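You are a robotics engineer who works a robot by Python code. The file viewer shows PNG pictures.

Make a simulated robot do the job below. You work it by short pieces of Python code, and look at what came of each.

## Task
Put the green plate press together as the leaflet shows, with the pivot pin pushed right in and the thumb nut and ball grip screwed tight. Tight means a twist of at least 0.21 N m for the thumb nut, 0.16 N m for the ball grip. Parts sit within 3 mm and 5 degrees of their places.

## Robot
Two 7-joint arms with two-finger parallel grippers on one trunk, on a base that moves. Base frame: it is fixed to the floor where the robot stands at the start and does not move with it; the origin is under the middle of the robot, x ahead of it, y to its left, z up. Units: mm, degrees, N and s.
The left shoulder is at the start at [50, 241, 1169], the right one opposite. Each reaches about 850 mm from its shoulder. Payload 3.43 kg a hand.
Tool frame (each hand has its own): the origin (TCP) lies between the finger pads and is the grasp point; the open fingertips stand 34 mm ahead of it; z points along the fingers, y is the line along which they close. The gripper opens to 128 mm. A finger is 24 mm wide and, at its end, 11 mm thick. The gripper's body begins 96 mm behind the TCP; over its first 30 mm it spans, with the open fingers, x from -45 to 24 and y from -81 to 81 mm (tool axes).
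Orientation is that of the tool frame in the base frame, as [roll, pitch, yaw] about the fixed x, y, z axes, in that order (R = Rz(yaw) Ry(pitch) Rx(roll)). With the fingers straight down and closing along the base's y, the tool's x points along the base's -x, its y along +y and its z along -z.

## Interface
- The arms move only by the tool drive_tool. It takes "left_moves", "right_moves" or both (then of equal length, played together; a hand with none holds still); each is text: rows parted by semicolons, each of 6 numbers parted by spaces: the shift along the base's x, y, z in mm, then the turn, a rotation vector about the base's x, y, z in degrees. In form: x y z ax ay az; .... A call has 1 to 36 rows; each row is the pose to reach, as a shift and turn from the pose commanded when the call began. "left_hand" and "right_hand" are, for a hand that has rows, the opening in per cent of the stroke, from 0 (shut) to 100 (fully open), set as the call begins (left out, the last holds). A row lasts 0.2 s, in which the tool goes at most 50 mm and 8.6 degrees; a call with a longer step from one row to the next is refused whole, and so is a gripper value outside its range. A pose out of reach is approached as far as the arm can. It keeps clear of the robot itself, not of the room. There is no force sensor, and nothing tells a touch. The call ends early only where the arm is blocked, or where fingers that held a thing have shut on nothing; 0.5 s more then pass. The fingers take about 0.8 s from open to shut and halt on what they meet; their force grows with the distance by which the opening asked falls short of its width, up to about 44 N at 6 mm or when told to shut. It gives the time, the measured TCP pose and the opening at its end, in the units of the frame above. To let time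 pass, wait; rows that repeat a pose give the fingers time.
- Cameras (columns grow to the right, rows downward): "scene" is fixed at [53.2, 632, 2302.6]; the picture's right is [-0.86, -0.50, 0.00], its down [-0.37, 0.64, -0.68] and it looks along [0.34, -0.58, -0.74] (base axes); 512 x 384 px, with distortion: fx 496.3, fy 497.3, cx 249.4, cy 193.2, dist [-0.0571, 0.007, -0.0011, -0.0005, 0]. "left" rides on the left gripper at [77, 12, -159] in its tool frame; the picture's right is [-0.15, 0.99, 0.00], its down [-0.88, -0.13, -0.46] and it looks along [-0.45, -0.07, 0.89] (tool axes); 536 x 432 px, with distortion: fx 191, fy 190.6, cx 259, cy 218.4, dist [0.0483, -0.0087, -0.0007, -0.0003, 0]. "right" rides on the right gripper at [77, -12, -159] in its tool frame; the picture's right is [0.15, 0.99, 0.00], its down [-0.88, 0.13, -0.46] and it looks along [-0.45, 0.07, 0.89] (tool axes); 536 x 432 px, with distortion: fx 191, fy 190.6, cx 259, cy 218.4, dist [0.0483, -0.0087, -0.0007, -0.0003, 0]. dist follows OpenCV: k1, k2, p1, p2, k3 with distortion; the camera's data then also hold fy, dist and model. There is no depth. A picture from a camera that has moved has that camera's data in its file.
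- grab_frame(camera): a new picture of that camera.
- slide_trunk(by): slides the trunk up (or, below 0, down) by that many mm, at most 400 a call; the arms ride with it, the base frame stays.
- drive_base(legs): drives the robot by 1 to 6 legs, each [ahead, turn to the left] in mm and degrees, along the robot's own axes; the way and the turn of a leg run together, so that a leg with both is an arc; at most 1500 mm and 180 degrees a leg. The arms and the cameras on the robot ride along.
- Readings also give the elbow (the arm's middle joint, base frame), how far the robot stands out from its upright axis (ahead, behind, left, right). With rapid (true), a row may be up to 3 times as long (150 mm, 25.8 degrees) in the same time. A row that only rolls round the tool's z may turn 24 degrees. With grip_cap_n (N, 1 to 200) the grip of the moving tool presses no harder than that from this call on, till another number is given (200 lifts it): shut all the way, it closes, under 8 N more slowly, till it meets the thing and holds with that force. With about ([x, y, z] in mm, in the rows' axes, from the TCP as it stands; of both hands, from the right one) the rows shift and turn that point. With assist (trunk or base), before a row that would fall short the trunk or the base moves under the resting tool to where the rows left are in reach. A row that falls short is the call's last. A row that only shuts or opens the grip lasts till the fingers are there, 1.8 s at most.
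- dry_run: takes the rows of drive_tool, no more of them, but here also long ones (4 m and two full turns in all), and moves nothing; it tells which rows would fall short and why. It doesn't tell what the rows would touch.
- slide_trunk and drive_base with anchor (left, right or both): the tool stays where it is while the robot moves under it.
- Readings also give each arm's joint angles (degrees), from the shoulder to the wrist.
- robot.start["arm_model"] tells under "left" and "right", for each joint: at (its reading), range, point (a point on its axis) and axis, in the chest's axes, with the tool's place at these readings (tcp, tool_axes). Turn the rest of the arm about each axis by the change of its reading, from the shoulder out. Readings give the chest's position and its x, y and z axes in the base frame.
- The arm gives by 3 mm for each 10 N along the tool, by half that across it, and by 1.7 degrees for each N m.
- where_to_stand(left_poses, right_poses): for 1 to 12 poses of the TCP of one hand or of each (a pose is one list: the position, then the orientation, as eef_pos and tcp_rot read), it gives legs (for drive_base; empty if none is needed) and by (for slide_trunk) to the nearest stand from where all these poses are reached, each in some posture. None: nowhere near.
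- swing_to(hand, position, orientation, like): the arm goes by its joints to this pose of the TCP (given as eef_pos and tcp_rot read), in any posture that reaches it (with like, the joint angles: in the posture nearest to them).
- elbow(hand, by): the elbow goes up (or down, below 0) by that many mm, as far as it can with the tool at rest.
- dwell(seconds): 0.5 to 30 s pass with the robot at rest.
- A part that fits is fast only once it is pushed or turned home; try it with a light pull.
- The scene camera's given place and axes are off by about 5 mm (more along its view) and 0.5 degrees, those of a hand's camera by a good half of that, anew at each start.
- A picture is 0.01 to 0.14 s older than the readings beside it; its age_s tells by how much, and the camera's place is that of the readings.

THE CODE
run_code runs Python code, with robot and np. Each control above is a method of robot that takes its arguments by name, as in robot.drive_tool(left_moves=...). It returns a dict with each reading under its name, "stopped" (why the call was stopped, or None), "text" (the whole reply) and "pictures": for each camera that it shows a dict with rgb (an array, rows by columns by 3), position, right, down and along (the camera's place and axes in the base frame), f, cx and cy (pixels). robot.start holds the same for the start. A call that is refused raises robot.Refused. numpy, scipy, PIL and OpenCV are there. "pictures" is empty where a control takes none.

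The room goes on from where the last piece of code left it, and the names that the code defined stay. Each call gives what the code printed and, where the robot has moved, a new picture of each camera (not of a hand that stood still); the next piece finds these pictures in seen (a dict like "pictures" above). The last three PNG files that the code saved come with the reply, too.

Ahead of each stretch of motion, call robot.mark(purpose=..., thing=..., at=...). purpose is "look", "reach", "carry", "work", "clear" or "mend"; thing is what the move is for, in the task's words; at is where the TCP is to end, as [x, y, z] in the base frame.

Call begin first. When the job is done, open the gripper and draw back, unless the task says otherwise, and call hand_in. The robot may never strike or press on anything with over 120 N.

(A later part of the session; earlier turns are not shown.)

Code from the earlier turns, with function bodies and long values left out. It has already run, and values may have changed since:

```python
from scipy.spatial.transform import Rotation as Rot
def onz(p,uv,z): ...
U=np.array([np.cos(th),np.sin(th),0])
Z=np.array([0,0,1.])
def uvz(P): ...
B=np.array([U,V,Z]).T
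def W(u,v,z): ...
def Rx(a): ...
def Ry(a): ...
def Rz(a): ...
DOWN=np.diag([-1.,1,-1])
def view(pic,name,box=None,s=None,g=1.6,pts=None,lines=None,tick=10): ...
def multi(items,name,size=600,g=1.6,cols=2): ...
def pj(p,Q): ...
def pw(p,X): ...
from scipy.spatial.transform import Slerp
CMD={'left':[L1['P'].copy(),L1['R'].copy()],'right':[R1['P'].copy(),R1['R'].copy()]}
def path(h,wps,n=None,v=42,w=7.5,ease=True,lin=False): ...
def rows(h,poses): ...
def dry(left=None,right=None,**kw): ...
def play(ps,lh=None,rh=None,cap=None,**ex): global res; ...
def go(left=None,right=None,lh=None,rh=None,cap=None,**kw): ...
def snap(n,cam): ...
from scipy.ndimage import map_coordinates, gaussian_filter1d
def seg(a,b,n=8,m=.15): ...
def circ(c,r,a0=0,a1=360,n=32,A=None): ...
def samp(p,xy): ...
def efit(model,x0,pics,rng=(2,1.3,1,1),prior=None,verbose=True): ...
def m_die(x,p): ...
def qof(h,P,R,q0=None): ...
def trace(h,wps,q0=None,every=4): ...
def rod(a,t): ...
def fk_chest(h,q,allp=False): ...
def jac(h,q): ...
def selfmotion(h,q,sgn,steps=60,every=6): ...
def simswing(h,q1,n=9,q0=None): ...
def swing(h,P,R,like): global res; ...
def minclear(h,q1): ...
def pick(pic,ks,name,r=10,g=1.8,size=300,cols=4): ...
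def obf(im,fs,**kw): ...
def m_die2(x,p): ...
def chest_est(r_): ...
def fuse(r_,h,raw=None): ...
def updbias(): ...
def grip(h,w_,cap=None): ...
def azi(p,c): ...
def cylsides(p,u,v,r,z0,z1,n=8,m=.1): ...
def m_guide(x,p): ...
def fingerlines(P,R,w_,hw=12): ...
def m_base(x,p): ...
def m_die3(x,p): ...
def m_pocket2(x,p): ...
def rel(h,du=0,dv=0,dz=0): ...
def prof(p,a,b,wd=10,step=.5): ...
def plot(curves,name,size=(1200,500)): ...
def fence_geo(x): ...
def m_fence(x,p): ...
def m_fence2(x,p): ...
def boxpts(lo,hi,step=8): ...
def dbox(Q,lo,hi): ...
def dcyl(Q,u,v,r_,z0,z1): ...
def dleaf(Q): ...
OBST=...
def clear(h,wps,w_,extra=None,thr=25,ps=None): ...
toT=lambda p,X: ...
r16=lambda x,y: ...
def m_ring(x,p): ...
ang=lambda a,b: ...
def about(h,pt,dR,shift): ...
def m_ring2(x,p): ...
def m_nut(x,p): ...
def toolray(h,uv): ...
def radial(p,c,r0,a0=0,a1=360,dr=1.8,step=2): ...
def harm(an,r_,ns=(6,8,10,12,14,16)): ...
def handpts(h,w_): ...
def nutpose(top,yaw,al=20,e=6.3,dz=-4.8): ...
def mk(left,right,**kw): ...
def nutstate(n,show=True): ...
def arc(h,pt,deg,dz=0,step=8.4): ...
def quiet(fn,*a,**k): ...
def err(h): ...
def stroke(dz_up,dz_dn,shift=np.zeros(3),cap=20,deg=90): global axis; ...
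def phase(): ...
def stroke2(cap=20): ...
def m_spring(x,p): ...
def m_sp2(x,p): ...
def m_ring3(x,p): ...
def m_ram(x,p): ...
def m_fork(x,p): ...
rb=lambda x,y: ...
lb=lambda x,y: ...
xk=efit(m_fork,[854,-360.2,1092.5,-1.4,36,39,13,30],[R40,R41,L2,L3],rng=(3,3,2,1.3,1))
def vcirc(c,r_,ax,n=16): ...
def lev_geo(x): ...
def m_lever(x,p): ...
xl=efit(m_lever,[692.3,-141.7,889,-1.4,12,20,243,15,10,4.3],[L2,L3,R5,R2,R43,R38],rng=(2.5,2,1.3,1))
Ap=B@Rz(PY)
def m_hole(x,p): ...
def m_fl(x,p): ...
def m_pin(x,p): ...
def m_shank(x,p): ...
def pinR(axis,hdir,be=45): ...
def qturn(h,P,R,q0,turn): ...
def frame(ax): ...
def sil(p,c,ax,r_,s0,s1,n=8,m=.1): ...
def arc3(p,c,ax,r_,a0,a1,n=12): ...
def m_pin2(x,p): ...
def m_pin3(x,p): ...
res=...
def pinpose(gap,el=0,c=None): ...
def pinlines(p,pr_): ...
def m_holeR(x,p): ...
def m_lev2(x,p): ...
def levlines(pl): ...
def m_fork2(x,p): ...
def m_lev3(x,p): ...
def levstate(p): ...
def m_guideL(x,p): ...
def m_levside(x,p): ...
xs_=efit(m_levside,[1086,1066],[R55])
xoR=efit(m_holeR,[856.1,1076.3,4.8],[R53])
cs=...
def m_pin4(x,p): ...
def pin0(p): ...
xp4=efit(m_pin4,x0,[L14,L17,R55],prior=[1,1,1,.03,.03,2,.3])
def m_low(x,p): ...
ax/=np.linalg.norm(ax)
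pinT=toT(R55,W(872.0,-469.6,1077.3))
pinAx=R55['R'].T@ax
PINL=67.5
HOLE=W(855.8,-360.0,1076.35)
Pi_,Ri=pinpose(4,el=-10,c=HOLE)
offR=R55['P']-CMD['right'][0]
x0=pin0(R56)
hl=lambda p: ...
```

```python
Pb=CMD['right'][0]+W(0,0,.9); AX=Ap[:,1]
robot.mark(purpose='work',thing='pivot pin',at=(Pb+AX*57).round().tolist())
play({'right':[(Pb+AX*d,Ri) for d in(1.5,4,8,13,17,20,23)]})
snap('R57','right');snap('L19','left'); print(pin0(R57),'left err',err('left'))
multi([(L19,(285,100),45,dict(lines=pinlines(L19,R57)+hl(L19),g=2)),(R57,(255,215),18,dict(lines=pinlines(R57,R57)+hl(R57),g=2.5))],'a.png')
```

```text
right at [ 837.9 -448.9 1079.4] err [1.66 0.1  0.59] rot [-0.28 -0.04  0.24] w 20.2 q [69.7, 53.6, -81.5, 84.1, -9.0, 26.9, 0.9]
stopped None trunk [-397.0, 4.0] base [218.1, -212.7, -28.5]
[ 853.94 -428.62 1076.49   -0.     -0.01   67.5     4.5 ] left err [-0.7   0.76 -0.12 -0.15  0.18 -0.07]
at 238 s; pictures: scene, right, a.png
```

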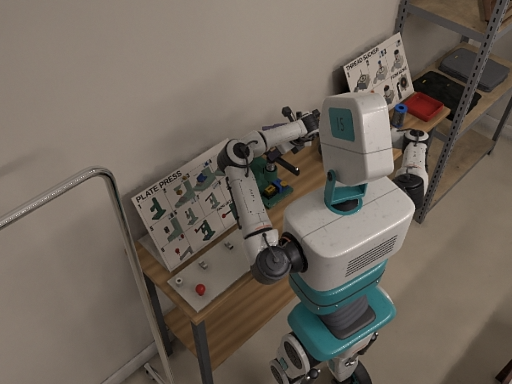

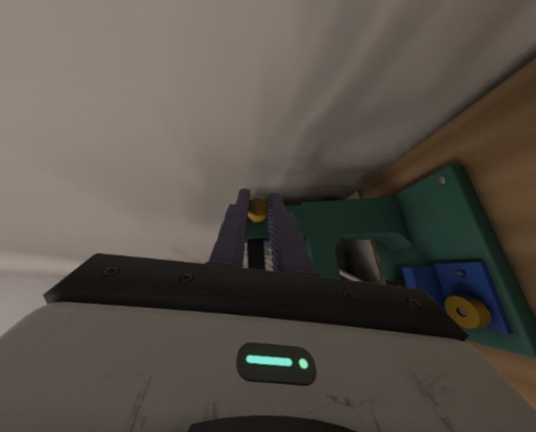

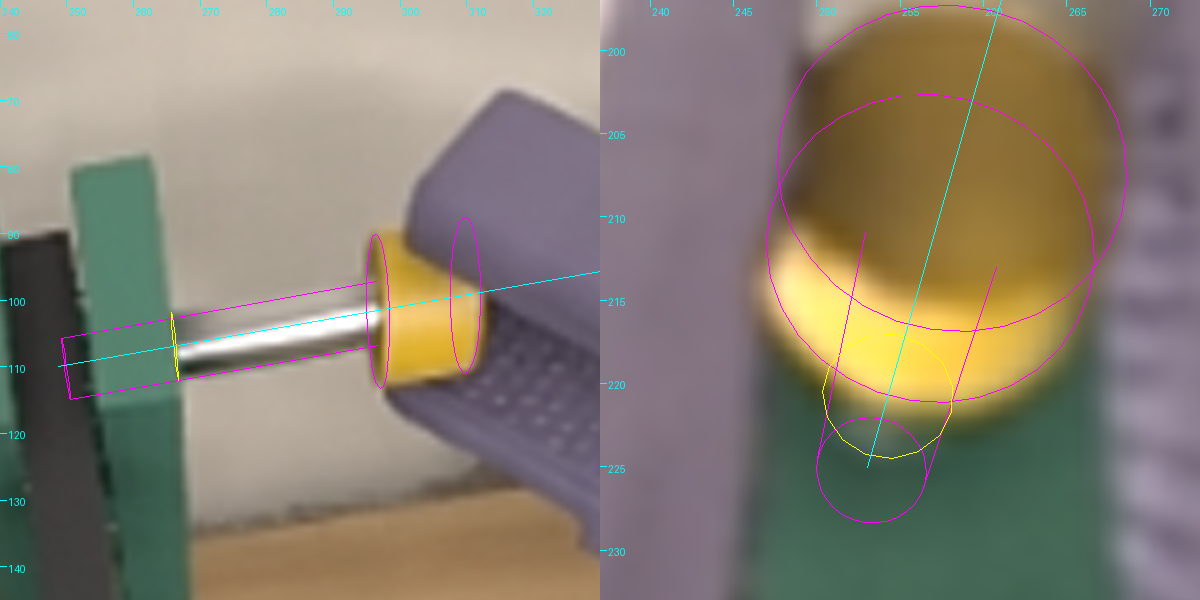

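```python
play({'right':[(Pb+AX*d,Ri) for d in(26,30,34,39,44,48)]})
e=err('right')
if e[1]>-3.5:
    play({'right':[(Pb+AX*d,Ri) for d in(52,55,57.5,59.5)]})
snap('R58','right');snap('L20','left'); print(pin0(R58),'left err',err('left'))
view(L20,'a.png',(205,70,305,135),12,g=2.2,lines=pinlines(L20,R58))
```

```text
right at [ 838.2 -423.3 1079.9] err [1.42 0.64 1.07] rot [-0.26 -0.09  0.23] w 20.2 q [69.7, 52.3, -81.9, 87.2, -9.6, 22.6, 1.4]
stopped None trunk [-397.0, 4.0] base [218.1, -212.7, -28.5]
right at [ 838.8 -414.1 1079. ] err [ 1.78 -1.64  0.22] rot [-0.08 -0.25 -0.27] w 20.2 q [69.2, 51.8, -81.7, 88.6, -9.6, 20.2, 1.2]
stopped None trunk [-397.0, 4.0] base [218.1, -212.7, -28.5]
[ 854.86 -394.21 1076.29    0.01   -0.     67.5     4.5 ] left err [-0.59  0.5  -0.1  -0.16  0.13 -0.07]
a.png origin 205 70 scale 12
at 241 s; pictures: scene, right, a.png
```

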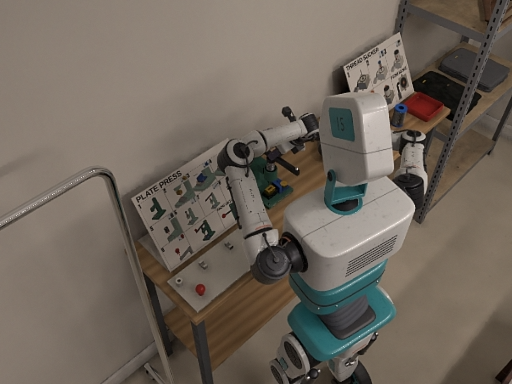

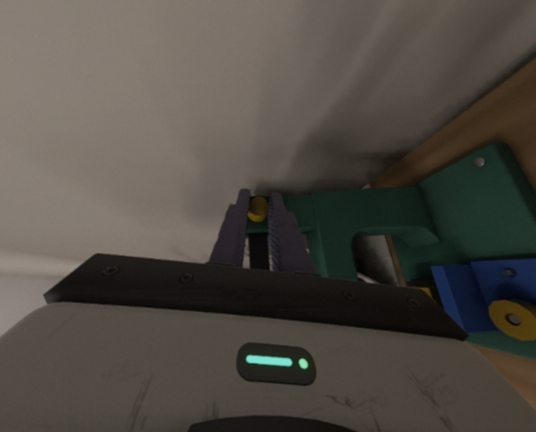

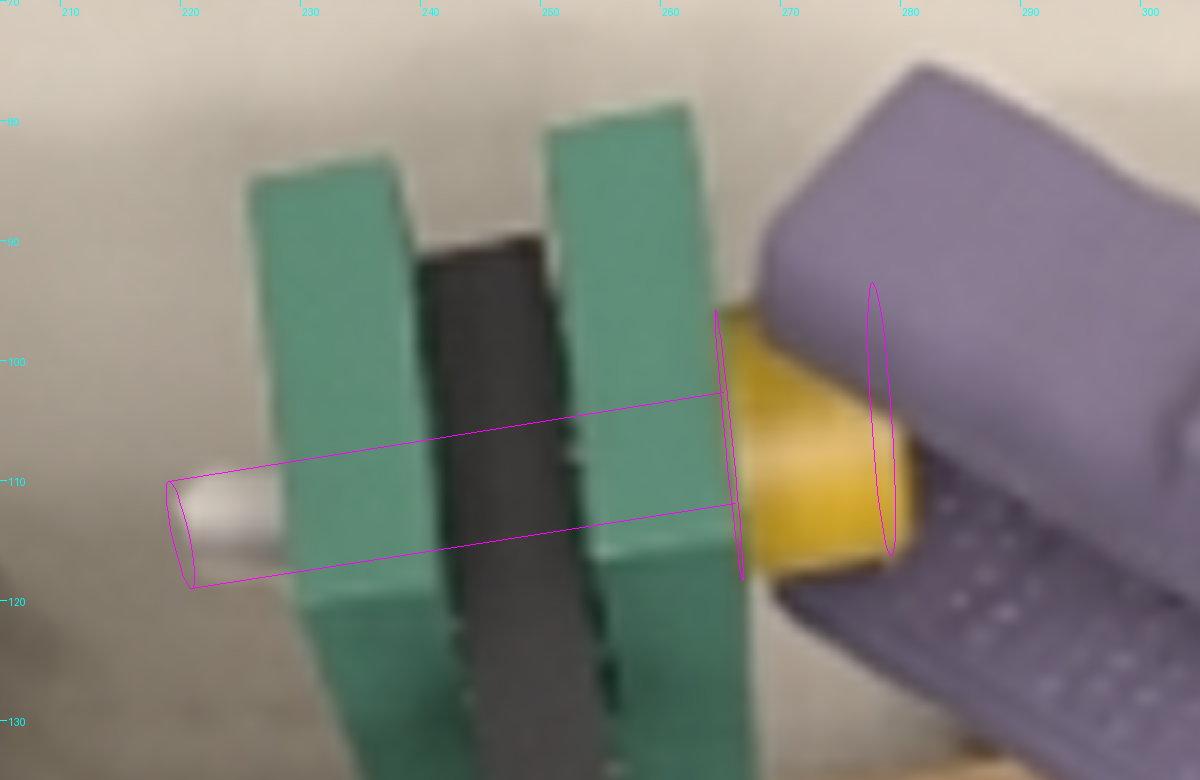

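```python
play({'right':[(Pb+AX*d,Ri) for d in(62,64)]})
snap('L21','left'); snap('R59','right')
play({'right':[(Pb+AX*d,Ri) for d in(59,55.5)]})
snap('L22','left'); snap('R60','right')
cs=[]
for p in(L20,L21,L22):
    s_,I=prof(p,(212,116.5),(288,105),1.5,.25); cs.append((s_,I[:,0]))
plot(cs,'b.png')
multi([(p,(252,105),38,dict(g=2.2)) for p in(L21,L22)],'a.png')
```

```text
right at [ 838.6 -413.6 1079.4] err [ 1.48 -5.65  0.55] rot [-0.15 -0.37 -0.62] w 20.5 q [69.2, 51.9, -81.7, 89.1, -9.7, 19.5, 1.2]
stopped None trunk [-397.0, 4.0] base [218.1, -212.8, -28.5]
right at [ 838.7 -414.7 1079.2] err [1.77 1.76 0.37] rot [-0.09 -0.29 -0.02] w 20.5 q [69.2, 51.8, -81.6, 88.3, -9.7, 20.8, 1.2]
stopped None trunk [-397.0, 4.0] base [218.1, -212.6, -28.5]
at 242 s; pictures: scene, b.png, a.png
```

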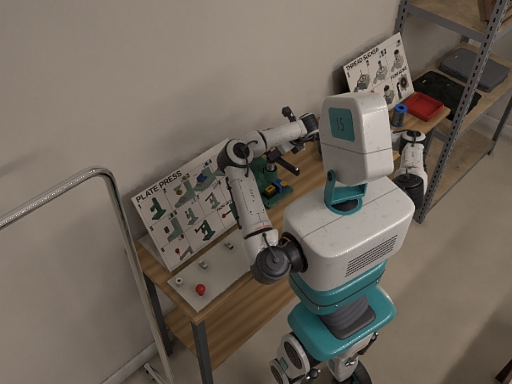

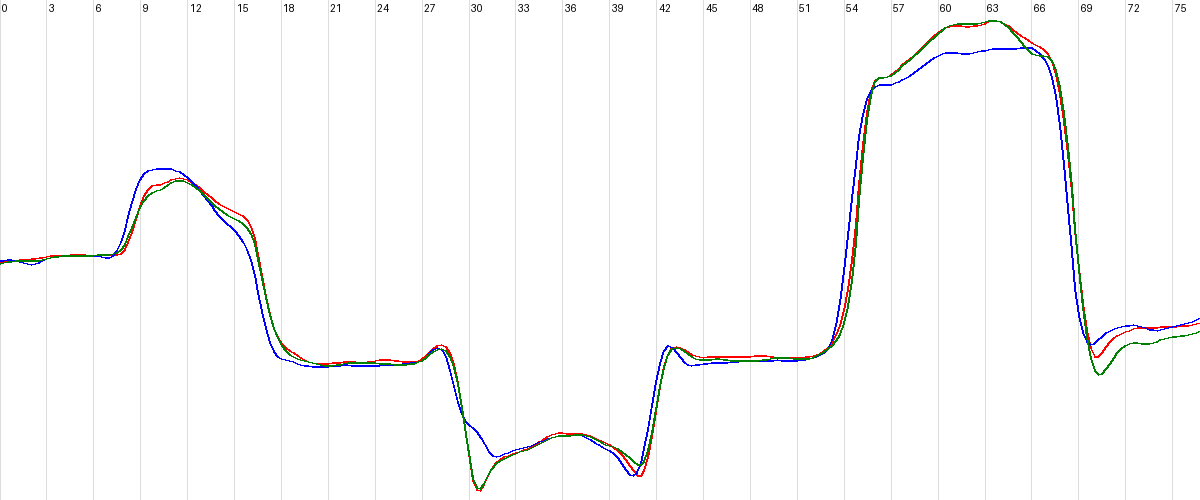

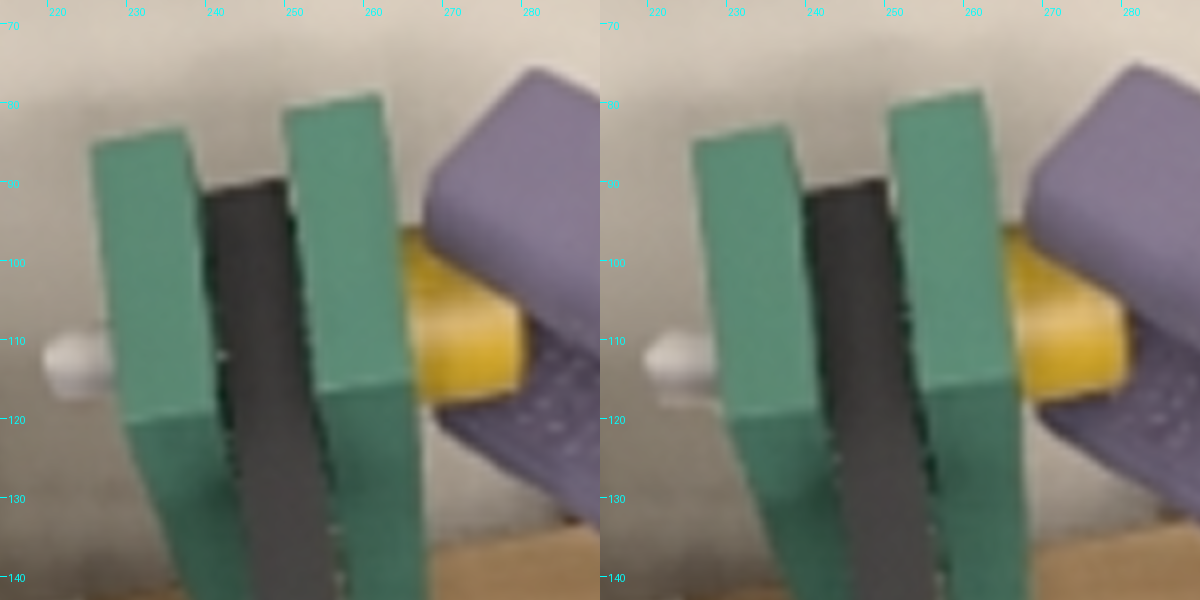

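```python
robot.mark(purpose='clear',thing='pivot pin and lever',at=W(760,-480,1080).round().tolist())
piv=W(856,-360,1076.3)
tl=about('left',piv,Ap@Ry(-2.2)@Ap.T,np.zeros(3)); print(uvz(tl[0]))
play({'left':path('left',[tl],n=2,ease=False),'right':[(Pb+AX*57,Ri)]*2},rh=36)
grip('left',30)
snap('L23','left')
def m_ball(x,p):
    c=W(*x[:3]); d=p['position']-c; D=np.linalg.norm(d); e=d/D; return [circ(c+e*x[3]**2/D,x[3]*np.sqrt(1-(x[3]/D)**2),A=frame(e),n=36)]
xb_=efit(m_ball,[623,122,886,16],[R38,R39,R5,L4,L11,L9])
def m_neck(x,p):
    return [arc3(p,W(x[0],x[1],x[3]),Z,x[2],-80,80)]+sil(p,W(x[0],x[1],x[3]),Z,x[2],0,5,3,.2)
xnk=efit(m_neck,[xb_[0],xb_[1],9,859],[R5,R8,L17],rng=(3,2,1))
view(L23,'a.png',(205,70,305,260),6,g=2.2,lines=levlines(L23))
multi([(p,pw(p,W(623,122,880)),26,dict(lines=m_ball(xb_,p)+m_neck(xnk,p),g=2)) for p in(R5,L17)],'b.png')
```

```text
[ 730.6 -357.4 1099.5]
left at [ 729.9 -356.9 1103.3] err [-0.73  0.43  3.8 ] rot [-0.11  0.67 -0.16] w 11.8 q [115.3, -8.2, -103.5, 82.7, -96.7, 84.0, 103.4]
right at [ 838.5 -414.9 1080. ] err [1.55 0.09 1.22] rot [-0.07 -0.23 -0.07] w 36.3 q [69.3, 51.9, -81.7, 88.4, -9.7, 20.7, 1.4]
stopped None trunk [-397.0, 4.0] base [218.1, -212.7, -28.5]
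left at [ 730.3 -357.3 1099.8] err [-0.32  0.05  0.36] rot [-0.18  0.06 -0.11] w 29.5 q [115.2, -8.3, -104.0, 83.2, -97.4, 83.7, 104.3]
stopped None trunk [-397.0, 4.0] base [218.1, -212.7, -28.5]
['R38', 'R39', 'R5', 'L4', 'L11', 'L9'] [622.31 121.64 887.05  16.12] +- [0.06 0.06 0.14 0.04] rms 0.29
['R5', 'R8', 'L17'] [622.37 121.21   9.77 860.81] +- [0.17 0.19 0.1  0.21] rms 0.17
a.png origin 205 70 scale 6
at 243 s; pictures: scene, right, left, a.png, b.png
```

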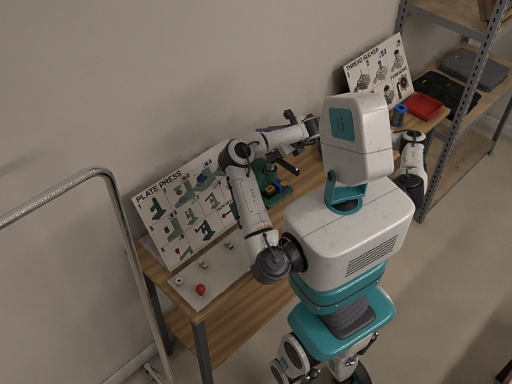

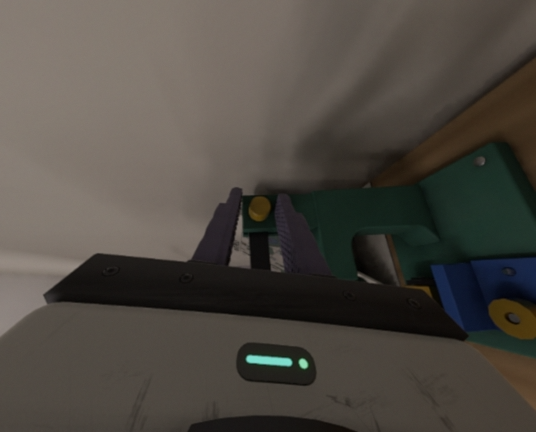

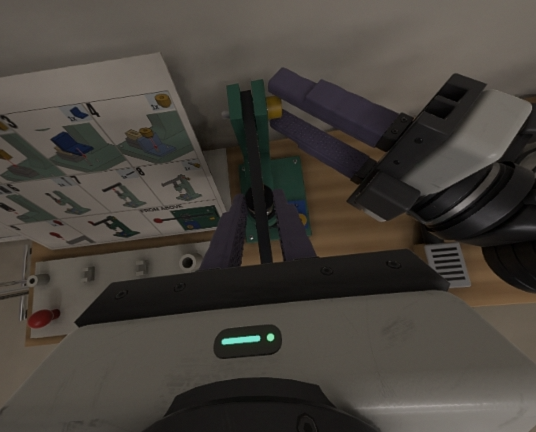

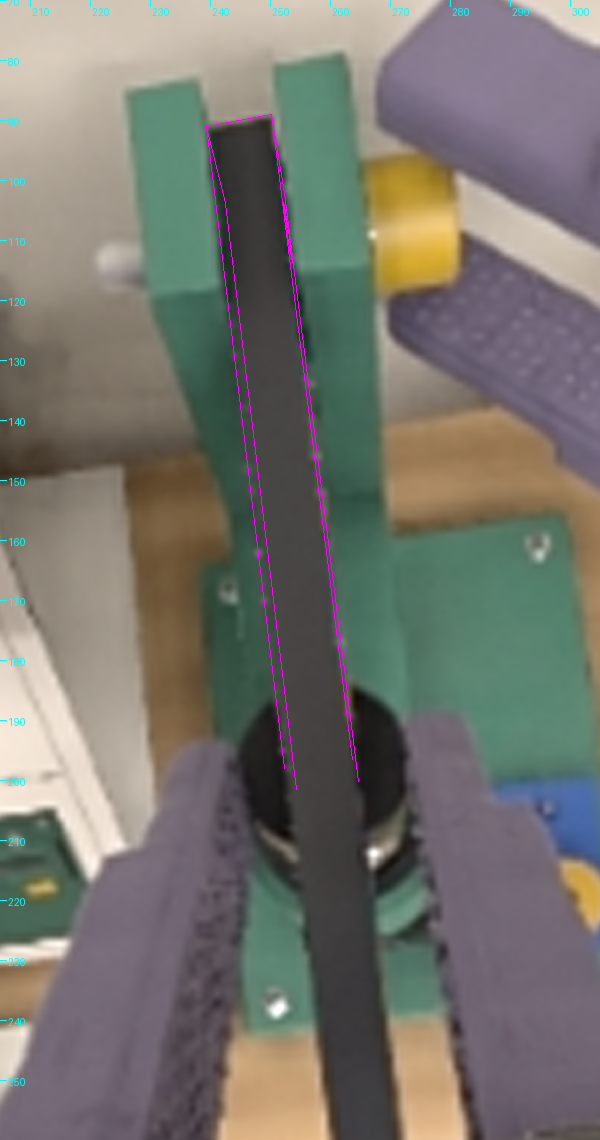

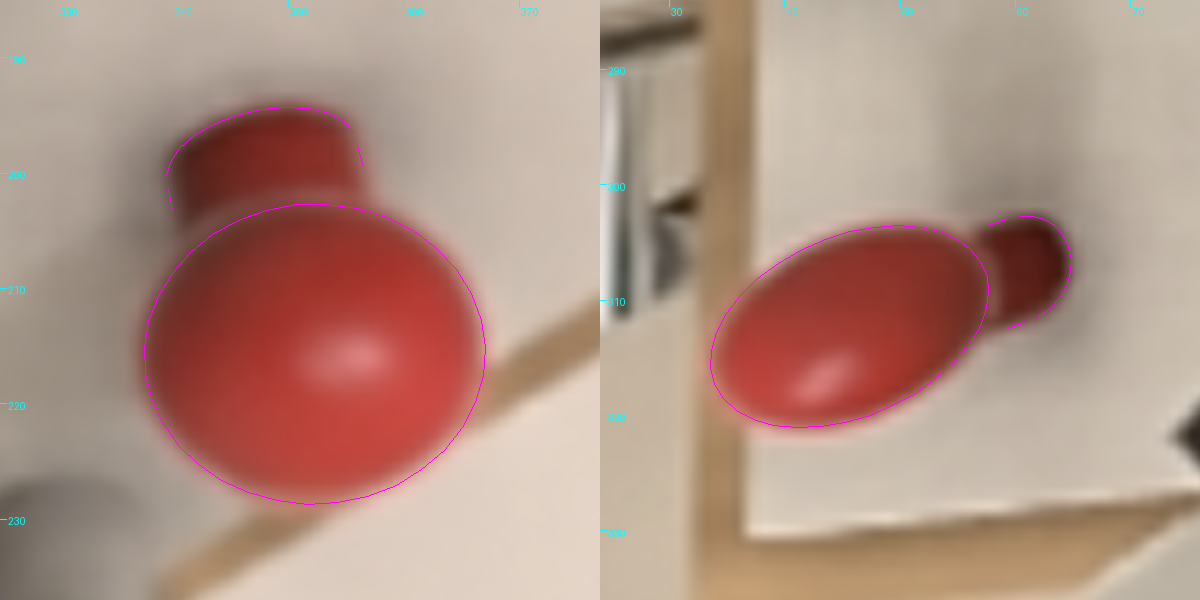

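```python
OBST['lever']=lambda Q:np.minimum(dbox(Q,(625,-365,1060),(872,-349,1087)),dcyl(Q,635.5,-355,5,1080,1099))
OBST['pin']=lambda Q:dbox(Q,(845,-396,1065),(867,-328,1087.5))
Rb=B@Rz(245)@DOWN; Pbl=W(622.3,121.5,887)-24*Rb[:,2]
sl3=Slerp([0,1],Rot.from_matrix([CMD['left'][1],Rb]))
wl=[(rel('left',-4,0,36),None),(W(690,-200,1120),sl3(.35).as_matrix()),(Pbl+W(10,-35,100),sl3(.92).as_matrix()),(Pbl+W(0,0,38),Rb)]
wr=[(rel('right',-14,-34,0),None),(W(665,-505,1092),Rz(20)@Ri)]
Pst=W(635.5,-355,1098+27.5+24+6)
back=[(Pbl,Rb),(Pbl+W(0,-10,80),Rb),(W(635,-200,1150),Rb),(Pst,Rb)]
clear('left',wl,42,thr=25); clear('right',wr,36,thr=25)
dry(wl,wr); dry(wl+back,v=49,w=8.5); trace('left',wl+back,every=3); trace('right',wr)
```

```text
near ('finger', 'spring') 13.8 [ 729.8 -357.5 1107. ]
  near ('finger', 'lever') 11.3 [ 716.8 -315.8 1132.2]
  near ('finger', 'ball') 12.8 [622.3 121.5 949. ]
  near ('finger', 'column') 8.6 [ 835.4 -421.1 1078.8]
  near ('finger', 'lever') 24.0 [ 835.4 -421.1 1078.8]
  near ('finger', 'pin') 5.3 [ 835.4 -421.1 1078.8]
every row is in reach
every row is in reach
0 [ 727.8 -357.7 1125.9] [ 118.   -8. -102.   82.  -95.   86.  102.] 0.0 [ 618.8  -59.3 1362.7]
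3 [ 704.1 -261.6 1127.3] [ 120.    7. -100.   99.  -87.   90.  119.] 0.0 [ 637.9   19.8 1377.1]
6 [ 675.2 -128.9 1106.3] [ 121.   30. -101.  121.  -81.   90.  133.] 0.0 [ 637.2  147.1 1365.7]
9 [ 651.5   -4.1 1065.9] [ 120.   59. -106.  136.  -82.   90.  135.] 0.0 [ 584.2  278.  1311.3]
12 [ 630.7   92.4 1005.2] [ 116.   85. -113.  139.  -89.   91.  128.] 0.0 [ 488.   356.4 1238.4]
15 [622.3 120.3 924.9] [ 107.   91. -122.  136. -101.   80.  125.] 0.0 [ 459.9  366.5 1219.1]
18 [ 623.4   82.3 1036.1] [ 119.   83. -109.  138.  -80.   94.  133.] 0.0 [ 494.9  353.  1247.3]
21 [ 628.7  -30.4 1106.2] [ 123.   56. -101.  129.  -66.   91.  151.] 0.0 [ 587.8  267.1 1327.1]
24 [ 634.1 -168.1 1146.5] [123.  28. -97. 109. -60.  89. 158.] 0.0 [ 634.7  132.6 1377.2]
27 [ 635.8 -291.1 1154.4] [121.   5. -96.  85. -59.  89. 158.] 0.0 [ 632.4    9.4 1382.9]
29 [ 635.5 -355.  1155.5] [119.  -8. -96.  69. -59.  92. 154.] 0.0 [ 614.6  -55.6 1373.1]
0 [ 830.9 -437.2 1078.8] [ 69.  54. -81.  88.  -9.  24.   1.] 0.0 [ 374.9 -676.9 1157.7]
4 [ 690.2 -498.3 1089.2] [ 66.  73. -80.  91.  -7.  56.  -3.] 0.0 [ 283.3 -705.5 1184.8]
5 [ 665. -505. 1092.] [ 66.  76. -80.  92.  -7.  60.  -4.] 0.0 [ 267.7 -707.3 1190.5]
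at 243 s; pictures: scene
```

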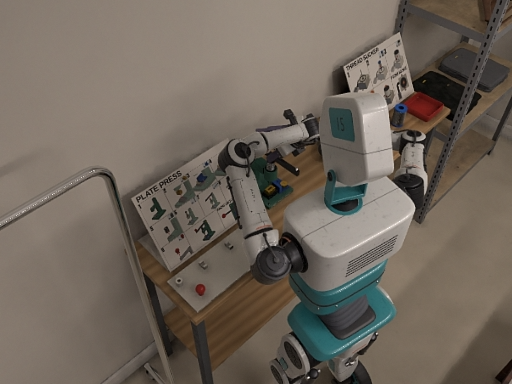

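```python
wl[0]=(rel('left',-4,0,44),None); wl[1]=(W(690,-200,1128),wl[1][1])
robot.mark(purpose='reach',thing='ball grip',at=Pbl.round().tolist())
go(wl,wr,lh=44)
snap('L24','left');snap('R61','right');snap('S9','scene')
xb24=efit(m_ball,xb_,[L24],prior=[3,3,.05,.3])
lv=[np.array([W(871,-360.3+k,1086),W(626.5,-354.8+k,1086),W(626.5,-354.8+k,1066),W(871,-360.3+k,1066)]) for k in(-6,6)]+[circ(W(635.5,-355,1097),4)]
multi([(L24,(259,185),35,dict(lines=m_ball(xb24,L24),g=2)),(R61,pw(R61,W(660,-355,1085)),35,dict(lines=lv,g=2)),(S9,pw(S9,W(740,-355,1040)),50,dict(lines=lv,g=1.5)),(R61,pw(R61,W(760,-355,1020)),110,dict(g=2))],'a.png')
```

```text
left at [621.6 122.1 949.3] err [-0.73  0.62  0.27] rot [ 0.16 -0.13 -0.24] w 43.9 q [105.2, 92.4, -114.8, 137.4, -97.7, 84.1, 124.4]
right at [ 666.1 -505.4 1092.8] err [ 1.06 -0.37  0.78] rot [-0.21 -0.04 -0.43] w 36.3 q [66.1, 76.0, -80.0, 92.4, -7.1, 59.6, -3.8]
stopped None trunk [-397.0, 4.0] base [218.1, -212.7, -28.5]
['L24'] [621.87 122.09 887.05  16.23] +- [0.1  0.1  0.05 0.06] rms 0.1
at 247 s; pictures: scene, right, left, a.png
```

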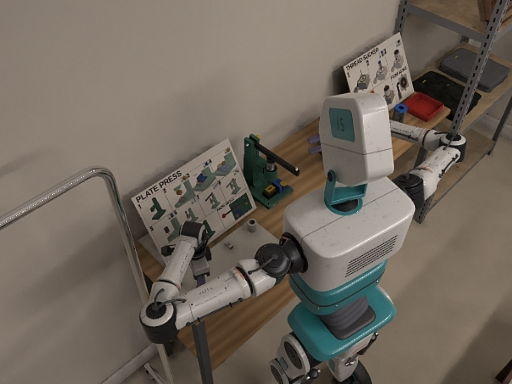

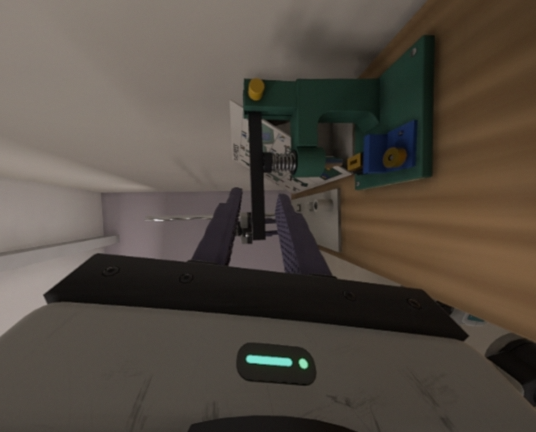

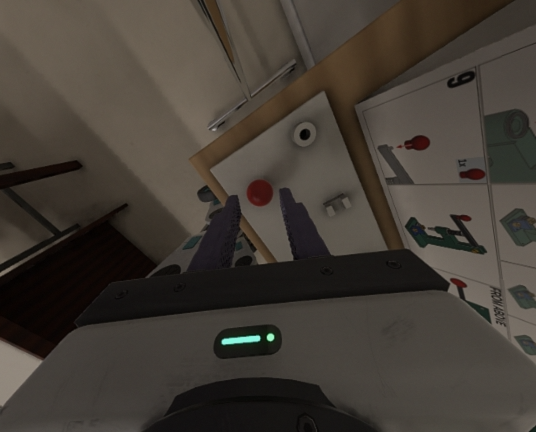

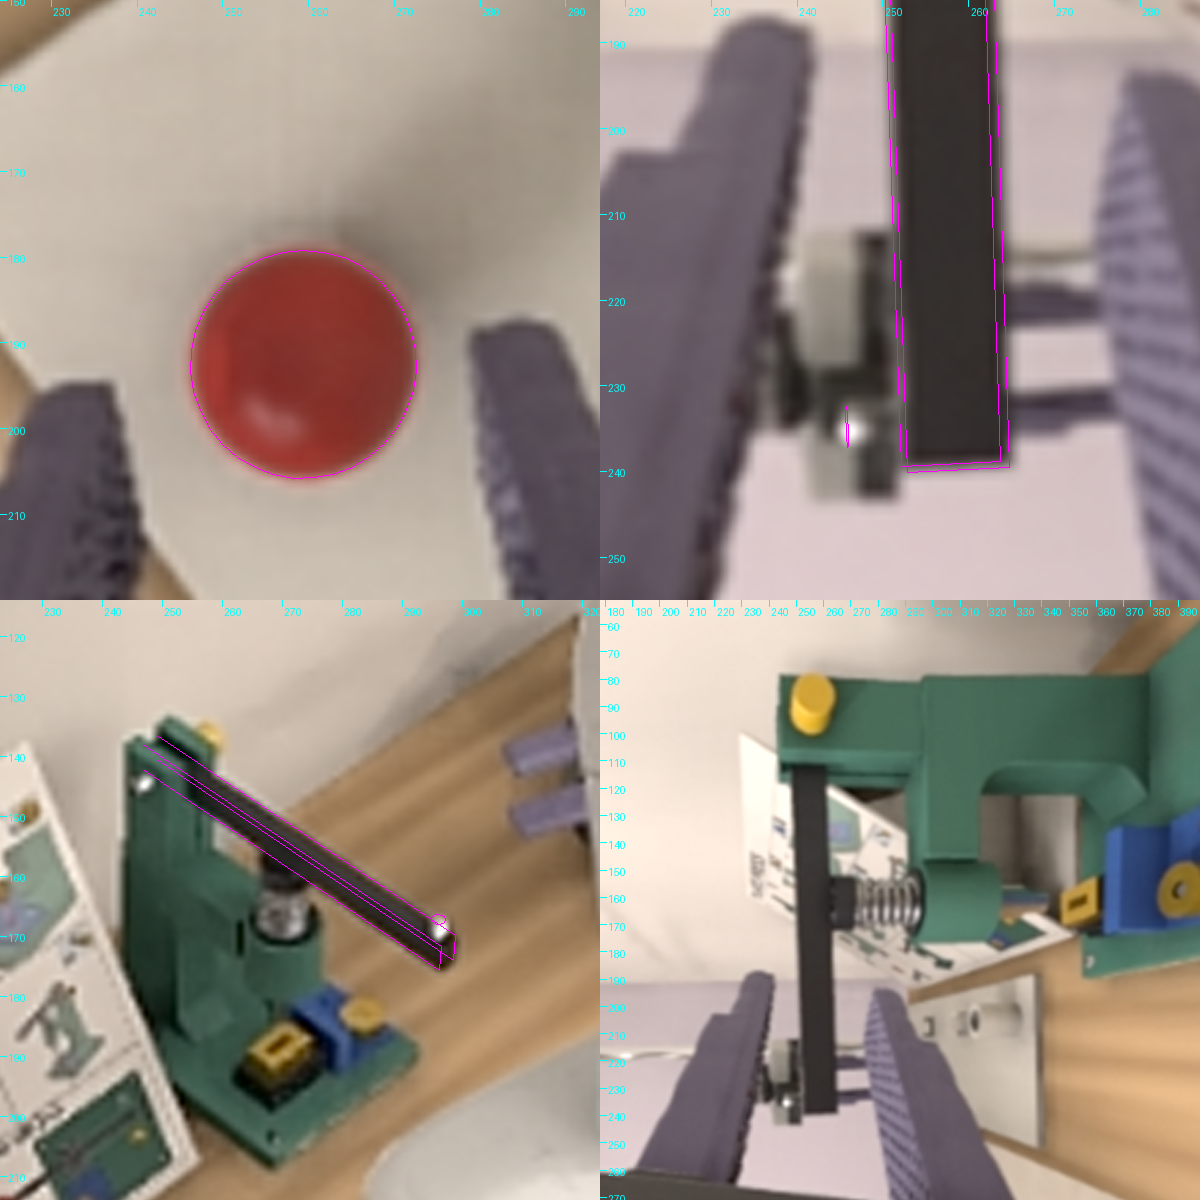

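```python
go([(Pbl+W(.3,0,0),Rb)],v=18)
grip('left',0,35)
snap('L25','left')
xb25=efit(m_ball,xb24,[L25],prior=[3,3,.05,.3]); ballT=toT(L25,W(*xb25[:3])); print(ballT)
if 27<res['left_width']<34:
    Pst=W(635.8,-355,1097+27.5+48)-Rb@ballT
    wl=[(rel('left',0,-3,45),None),(W(628,-30,1120),None),(W(635,-250,1198),None),(Pst,None)]
    r_=dry(wl)
    if 'every row' in r_['text']:
        robot.mark(purpose='carry',thing='ball grip',at=(Pst-[0,0,55]).round().tolist())
        go(wl)
        snap('L26','left');snap('R62','right')
        bc=L26['P']+L26['R']@ballT; print(uvz(bc))
        bl=lambda p:m_ball(np.r_[B.T@bc,16.1],p)+[circ(bc-[0,0,27.3],10)]+sil(p,bc,-Z,10,12,27.3,2,0)
        multi([(L26,(259,185),35,dict(lines=bl(L26)+lv,g=2)),(L26,(259,178),14,dict(g=2)),(R62,pw(R62,bc-[0,0,40]),40,dict(lines=bl(R62)+lv,g=2)),(R62,pw(R62,W(635.5,-355,1092)),14,dict(g=1.6))],'a.png')
```

```text
left at [622.  122.1 912. ] err [-0.63  0.62  1.03] rot [ 0.18 -0.09 -0.17] w 43.9 q [99.7, 90.5, -118.4, 135.5, -103.8, 77.2, 125.6]
stopped None trunk [-397.0, 4.0] base [218.1, -212.7, -28.5]
left at [622.3 122.  912. ] err [-0.25  0.52  0.98] rot [ 0.14 -0.2  -0.18] w 31.5 q [99.7, 90.5, -118.4, 135.5, -103.9, 77.1, 125.6]
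stopped None trunk [-397.0, 4.0] base [218.1, -212.7, -28.5]
['L25'] [621.9  121.71 887.05  16.34] +- [0.1  0.1  0.05 0.07] rms 0.23
[-0.55 -0.49 24.8 ]
every row is in reach
left at [ 634.7 -355.6 1198.1] err [-1.74 -0.87  0.76] rot [ 0.17 -0.12 -0.26] w 31.5 q [123.8, -9.3, -95.5, 63.0, -55.5, 95.8, 151.2]
stopped None trunk [-397.0, 4.0] base [218.1, -212.7, -28.5]
[ 634.4 -355.7 1173.1]
at 253 s; pictures: scene, left, a.png
```

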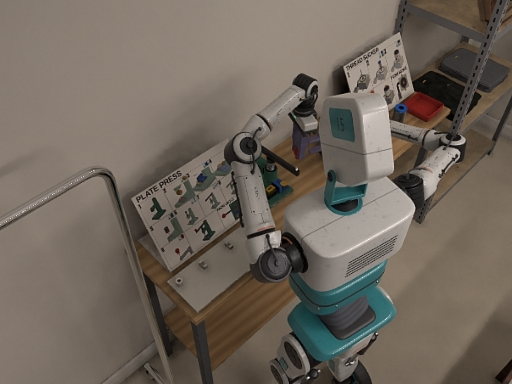

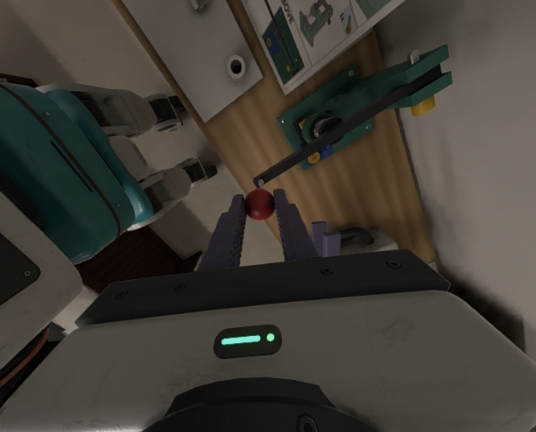

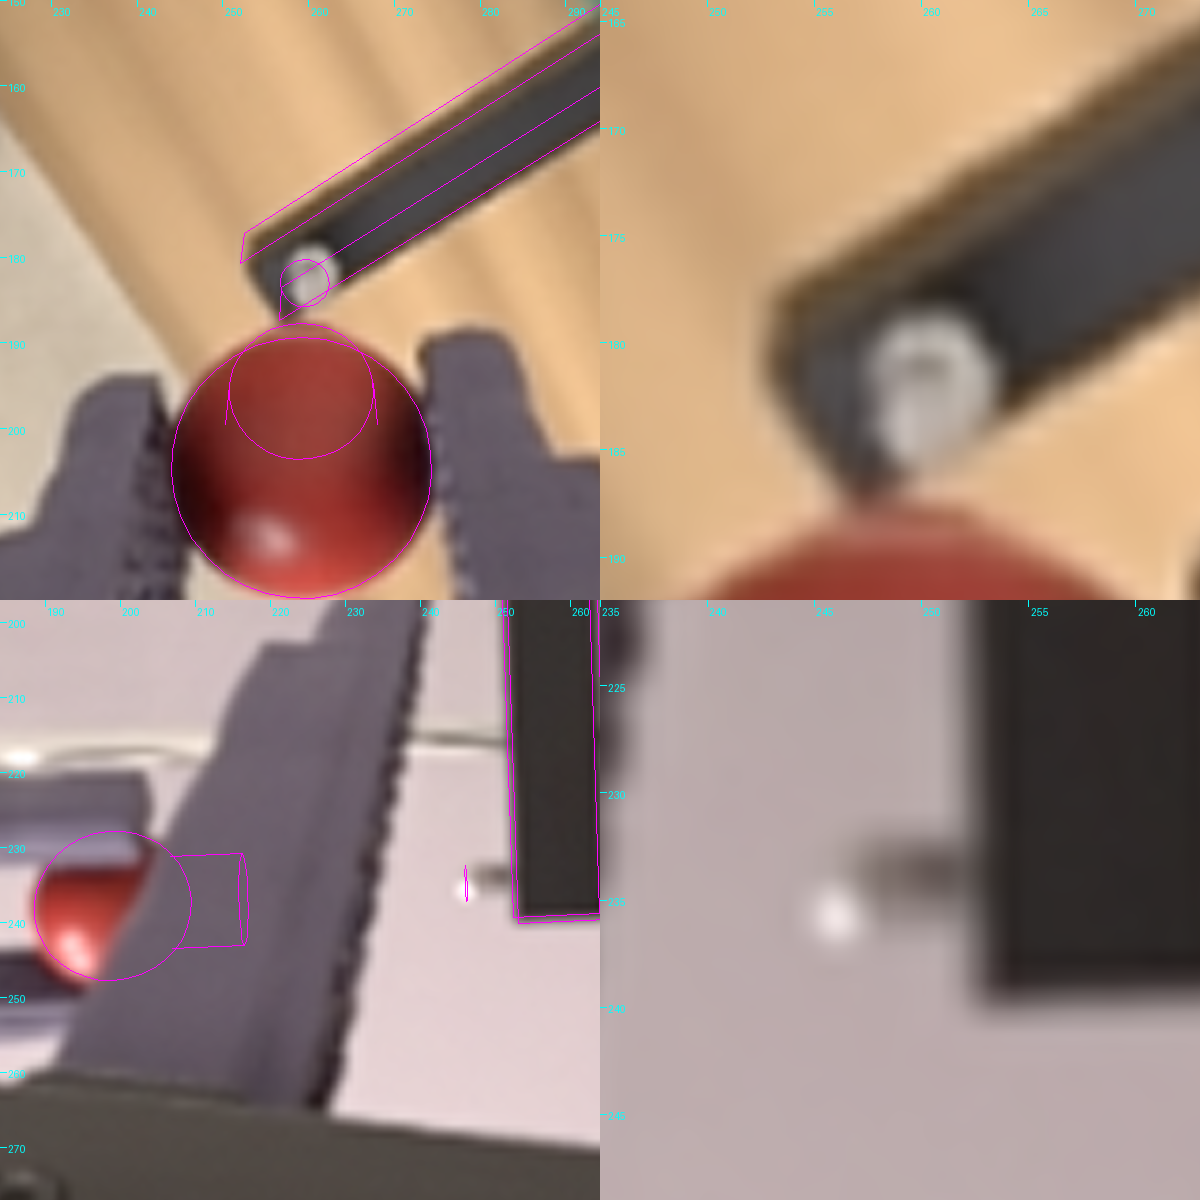

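```python
def m_lend(x,p):
    u,v,z,yaw,t=x; A=B@Rz(yaw); f=lambda a,b,c:W(u,v,z)+A@np.array([a,b,c])
    if p['cam']=='left': return [seg(f(3,t/2,-20),f(60,t/2,-20),16,0),seg(f(18,-t/2,0),f(60,-t/2,0),16,0),seg(f(0,-t/2,0),f(0,t/2,0),6,.2)]
    return [seg(f(16,-t/2,0),f(60,-t/2,0),10,0),seg(f(3,-t/2,-20),f(60,-t/2,-20),10,0),seg(f(0,t/2,0),f(0,t/2,-20),6,.2)]
xe=efit(m_lend,[627.5,-354.8,1086,-1.3,12],[L26,R62],prior=[3,3,2,.3,.5])
sl_=onz(L26,(260.35,182.3),1092); print(uvz(sl_))
xb26=efit(m_ball,np.r_[B.T@bc,16.2],[L26],prior=[3,3,.05,.3])
stud=np.array([(uvz(sl_)[0]+xe[0]+8)/2,(uvz(sl_)[1]+xe[1]-.2)/2]); print(stud)
d=np.r_[stud-xb26[:2],1098+27.3+2.5-xb26[2]]; print(d)
Rb2=B@Rx(-.17)@Ry(.12)@B.T@Rb
go([(rel('left',*d),Rb2)],v=16)
snap('L27','left');snap('R63','right')
bc=L27['P']+L27['R']@ballT; print(uvz(bc))
def m_lend2(x,p): return m_lend(x,p)[:2] if p['cam']=='right' else [q[6:] for q in m_lend(x,p)[:2]]
xe2=efit(m_lend2,xe,[L27],prior=[.01,3,.01,.05,.3])
multi([(L27,(259,195),35,dict(lines=bl(L27)+m_lend2(xe2,L27),g=2)),(R63,pw(R63,W(635.5,-355,1097)),16,dict(lines=bl(R63)+sil(R63,W(*stud,1086),Z,4,0,11,2,0),g=1.8))],'a.png')
```

```text
['L26', 'R62'] [ 625.96 -355.85 1086.37   -1.11   11.89] +- [0.2  0.18 0.23 0.24 0.16] rms 0.26
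[ 636.3 -355.9 1092. ]
['L26'] [ 634.57 -355.45 1173.12   16.54] +- [0.1  0.1  0.05 0.07] rms 0.21
[ 635.13 -355.98]
[  0.56  -0.53 -45.32]
left at [ 636.8 -355.7 1152.1] err [-0.26 -0.46  0.16] rot [-0.1   0.06 -0.12] w 31.5 q [120.1, -7.8, -98.0, 68.9, -57.8, 90.0, 153.5]
stopped None trunk [-397.0, 4.0] base [218.1, -212.7, -28.5]
[ 636.2 -356.  1127.2]
['L27'] [ 625.96 -355.42 1086.37   -1.11   11.96] +- [0.01 0.1  0.01 0.05 0.16] rms 0.07
at 254 s; pictures: scene, left, a.png
```

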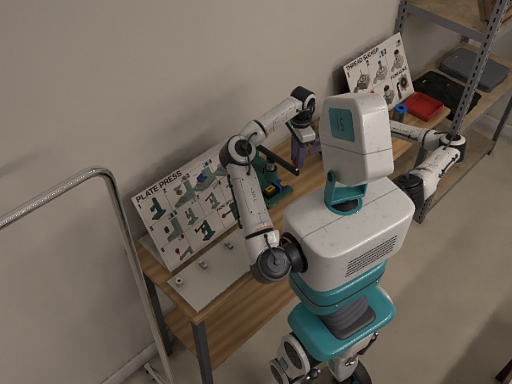

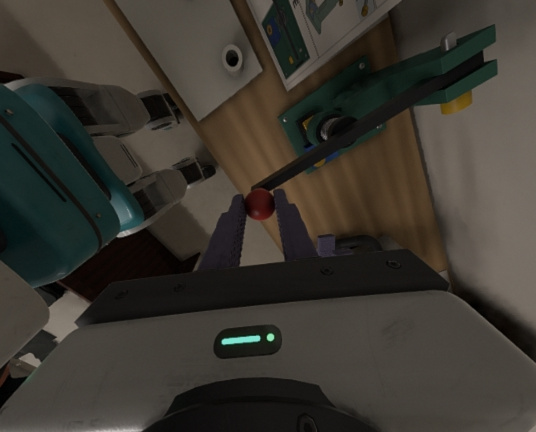

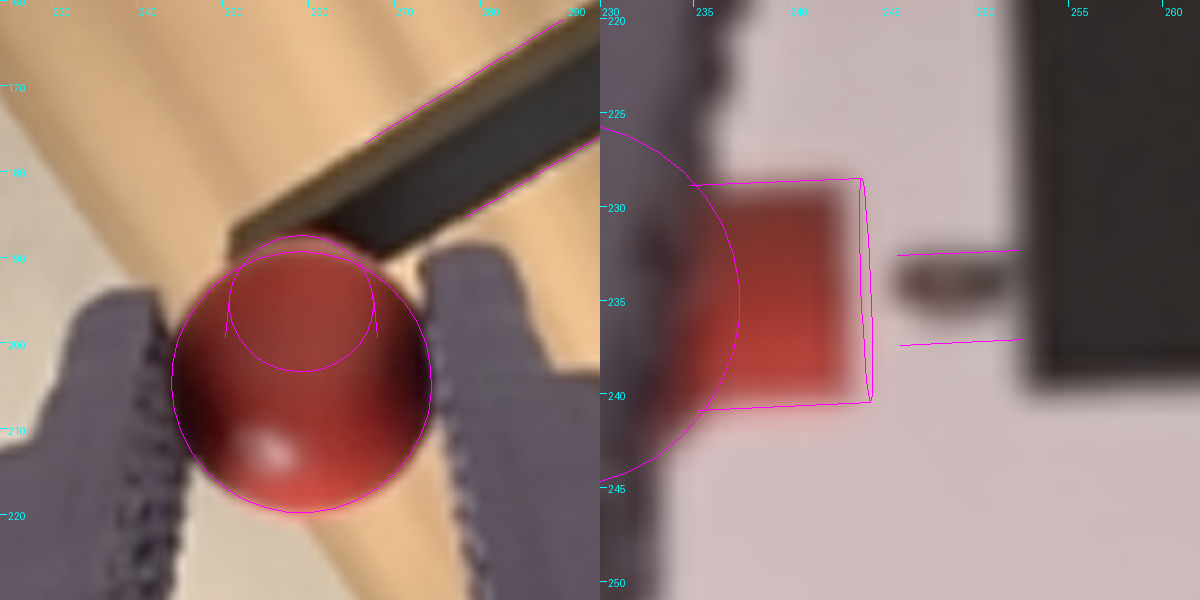

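```python
go([(rel('left',0,.15,-11),None)],v=3)
def ballstate(n,show=True):
    p=snap(n,'right'); ax=W(635.6,-355.7,0)
    zz=np.arange(1080,1106,.1); out=[]
    for du in(6.5,-6.5):
        I=samp(p,pw(p,ax+W(du,-7.6,0)+zz[:,None]*Z)); y=I[:,0]-I[:,1]; G=gaussian_filter1d(np.gradient(y),5); out.append(zz[G.argmax()])
    print('neck bottom z',np.round(out,1))
    if show:
        q=snap(n+'l','left'); multi([(q,(259,195),35,dict(g=2)),(p,pw(p,W(635.5,-355,1092)),16,dict(g=1.8))],'a.png')
    return np.mean(out)
ballstate('R64');
```

```text
left at [ 636.9 -355.2 1142.5] err [-0.12 -0.16  1.5 ] rot [-0.   -0.14 -0.1 ] w 31.5 q [119.4, -7.5, -98.6, 70.2, -58.4, 88.8, 154.1]
stopped None trunk [-397.0, 4.0] base [218.1, -212.7, -28.5]
neck bottom z [1091.9 1092.1]
at 255 s; pictures: scene, left, a.png
```

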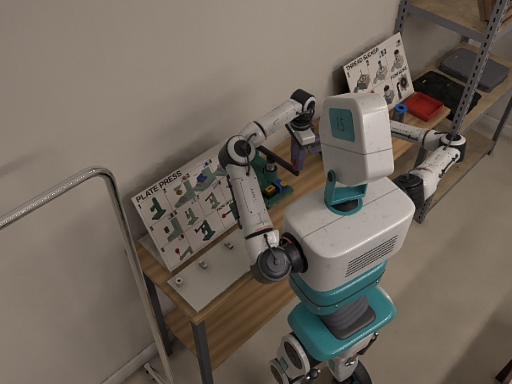

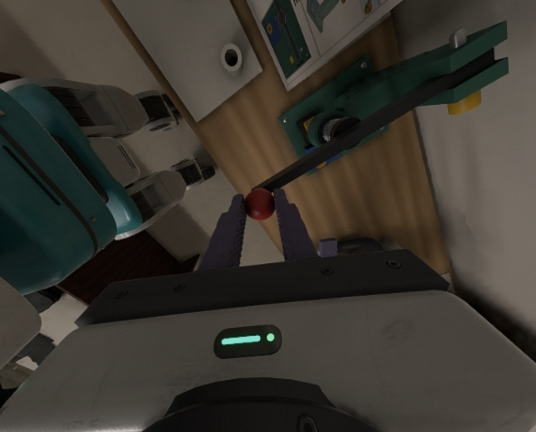

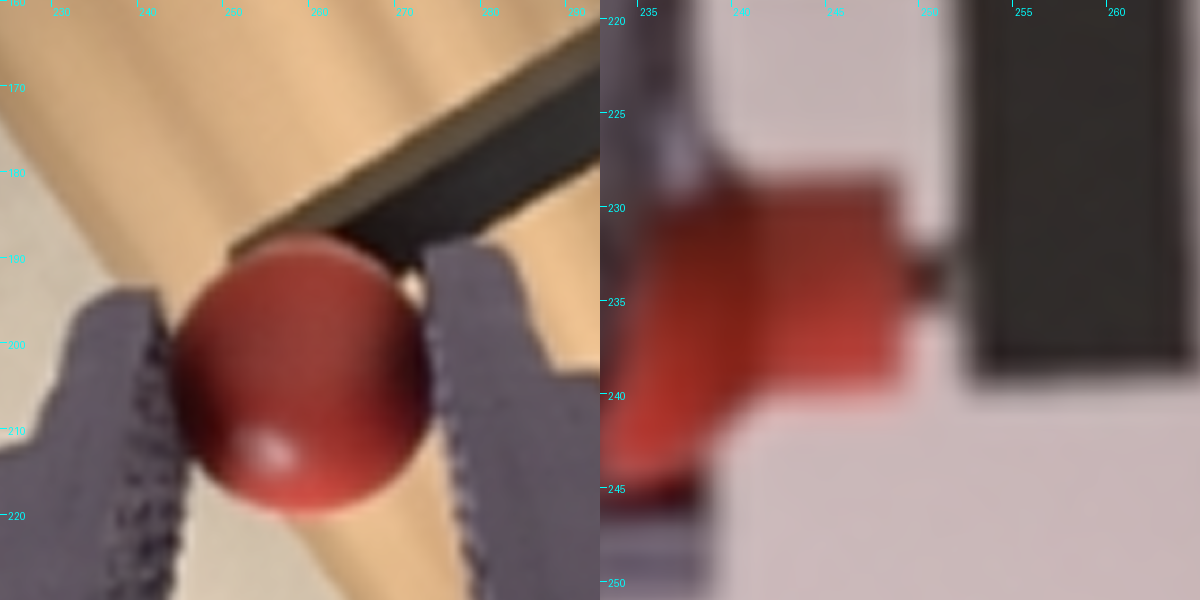

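```python
def roll(h,deg,dz=0,step=22.5):
    n=int(np.ceil(abs(deg)/step)); P,R=CMD[h]
    return [(P+R[:,2]*dz*t,R@Rz(deg*t)) for t in np.arange(1,n+1)/n]
print([l_ for l_ in res['text'].split('\n') if 'allow' in l_])
P,R=CMD['left']; P1=P+R[:,2]*1.2
ps=[(P1,R)]+[(q+R[:,2]*1.2,r_) for q,r_ in roll('left',315,.5)]
t_=robot.dry_run(left_moves=rows('left',ps))['text']; print(t_)
robot.mark(purpose='work',thing='ball grip',at=P1.round().tolist())
if 'every row' in t_:
    play({'left':ps}); ballstate('R65')
```

```text
["left joints allow a turn about the tool's z of: [330.0, -20.0]"]
every row is in reach
left at [ 636.6 -355.  1140.3] err [-0.43  0.08  1.03] rot [ 0.19 -0.42  0.02] w 31.5 q [105.8, -7.6, -81.1, 70.6, -77.5, 101.4, -155.3]
stopped None trunk [-397.0, 4.0] base [218.1, -212.7, -28.5]
neck bottom z [1090.2 1089.9]
at 259 s; pictures: scene, left, a.png
```

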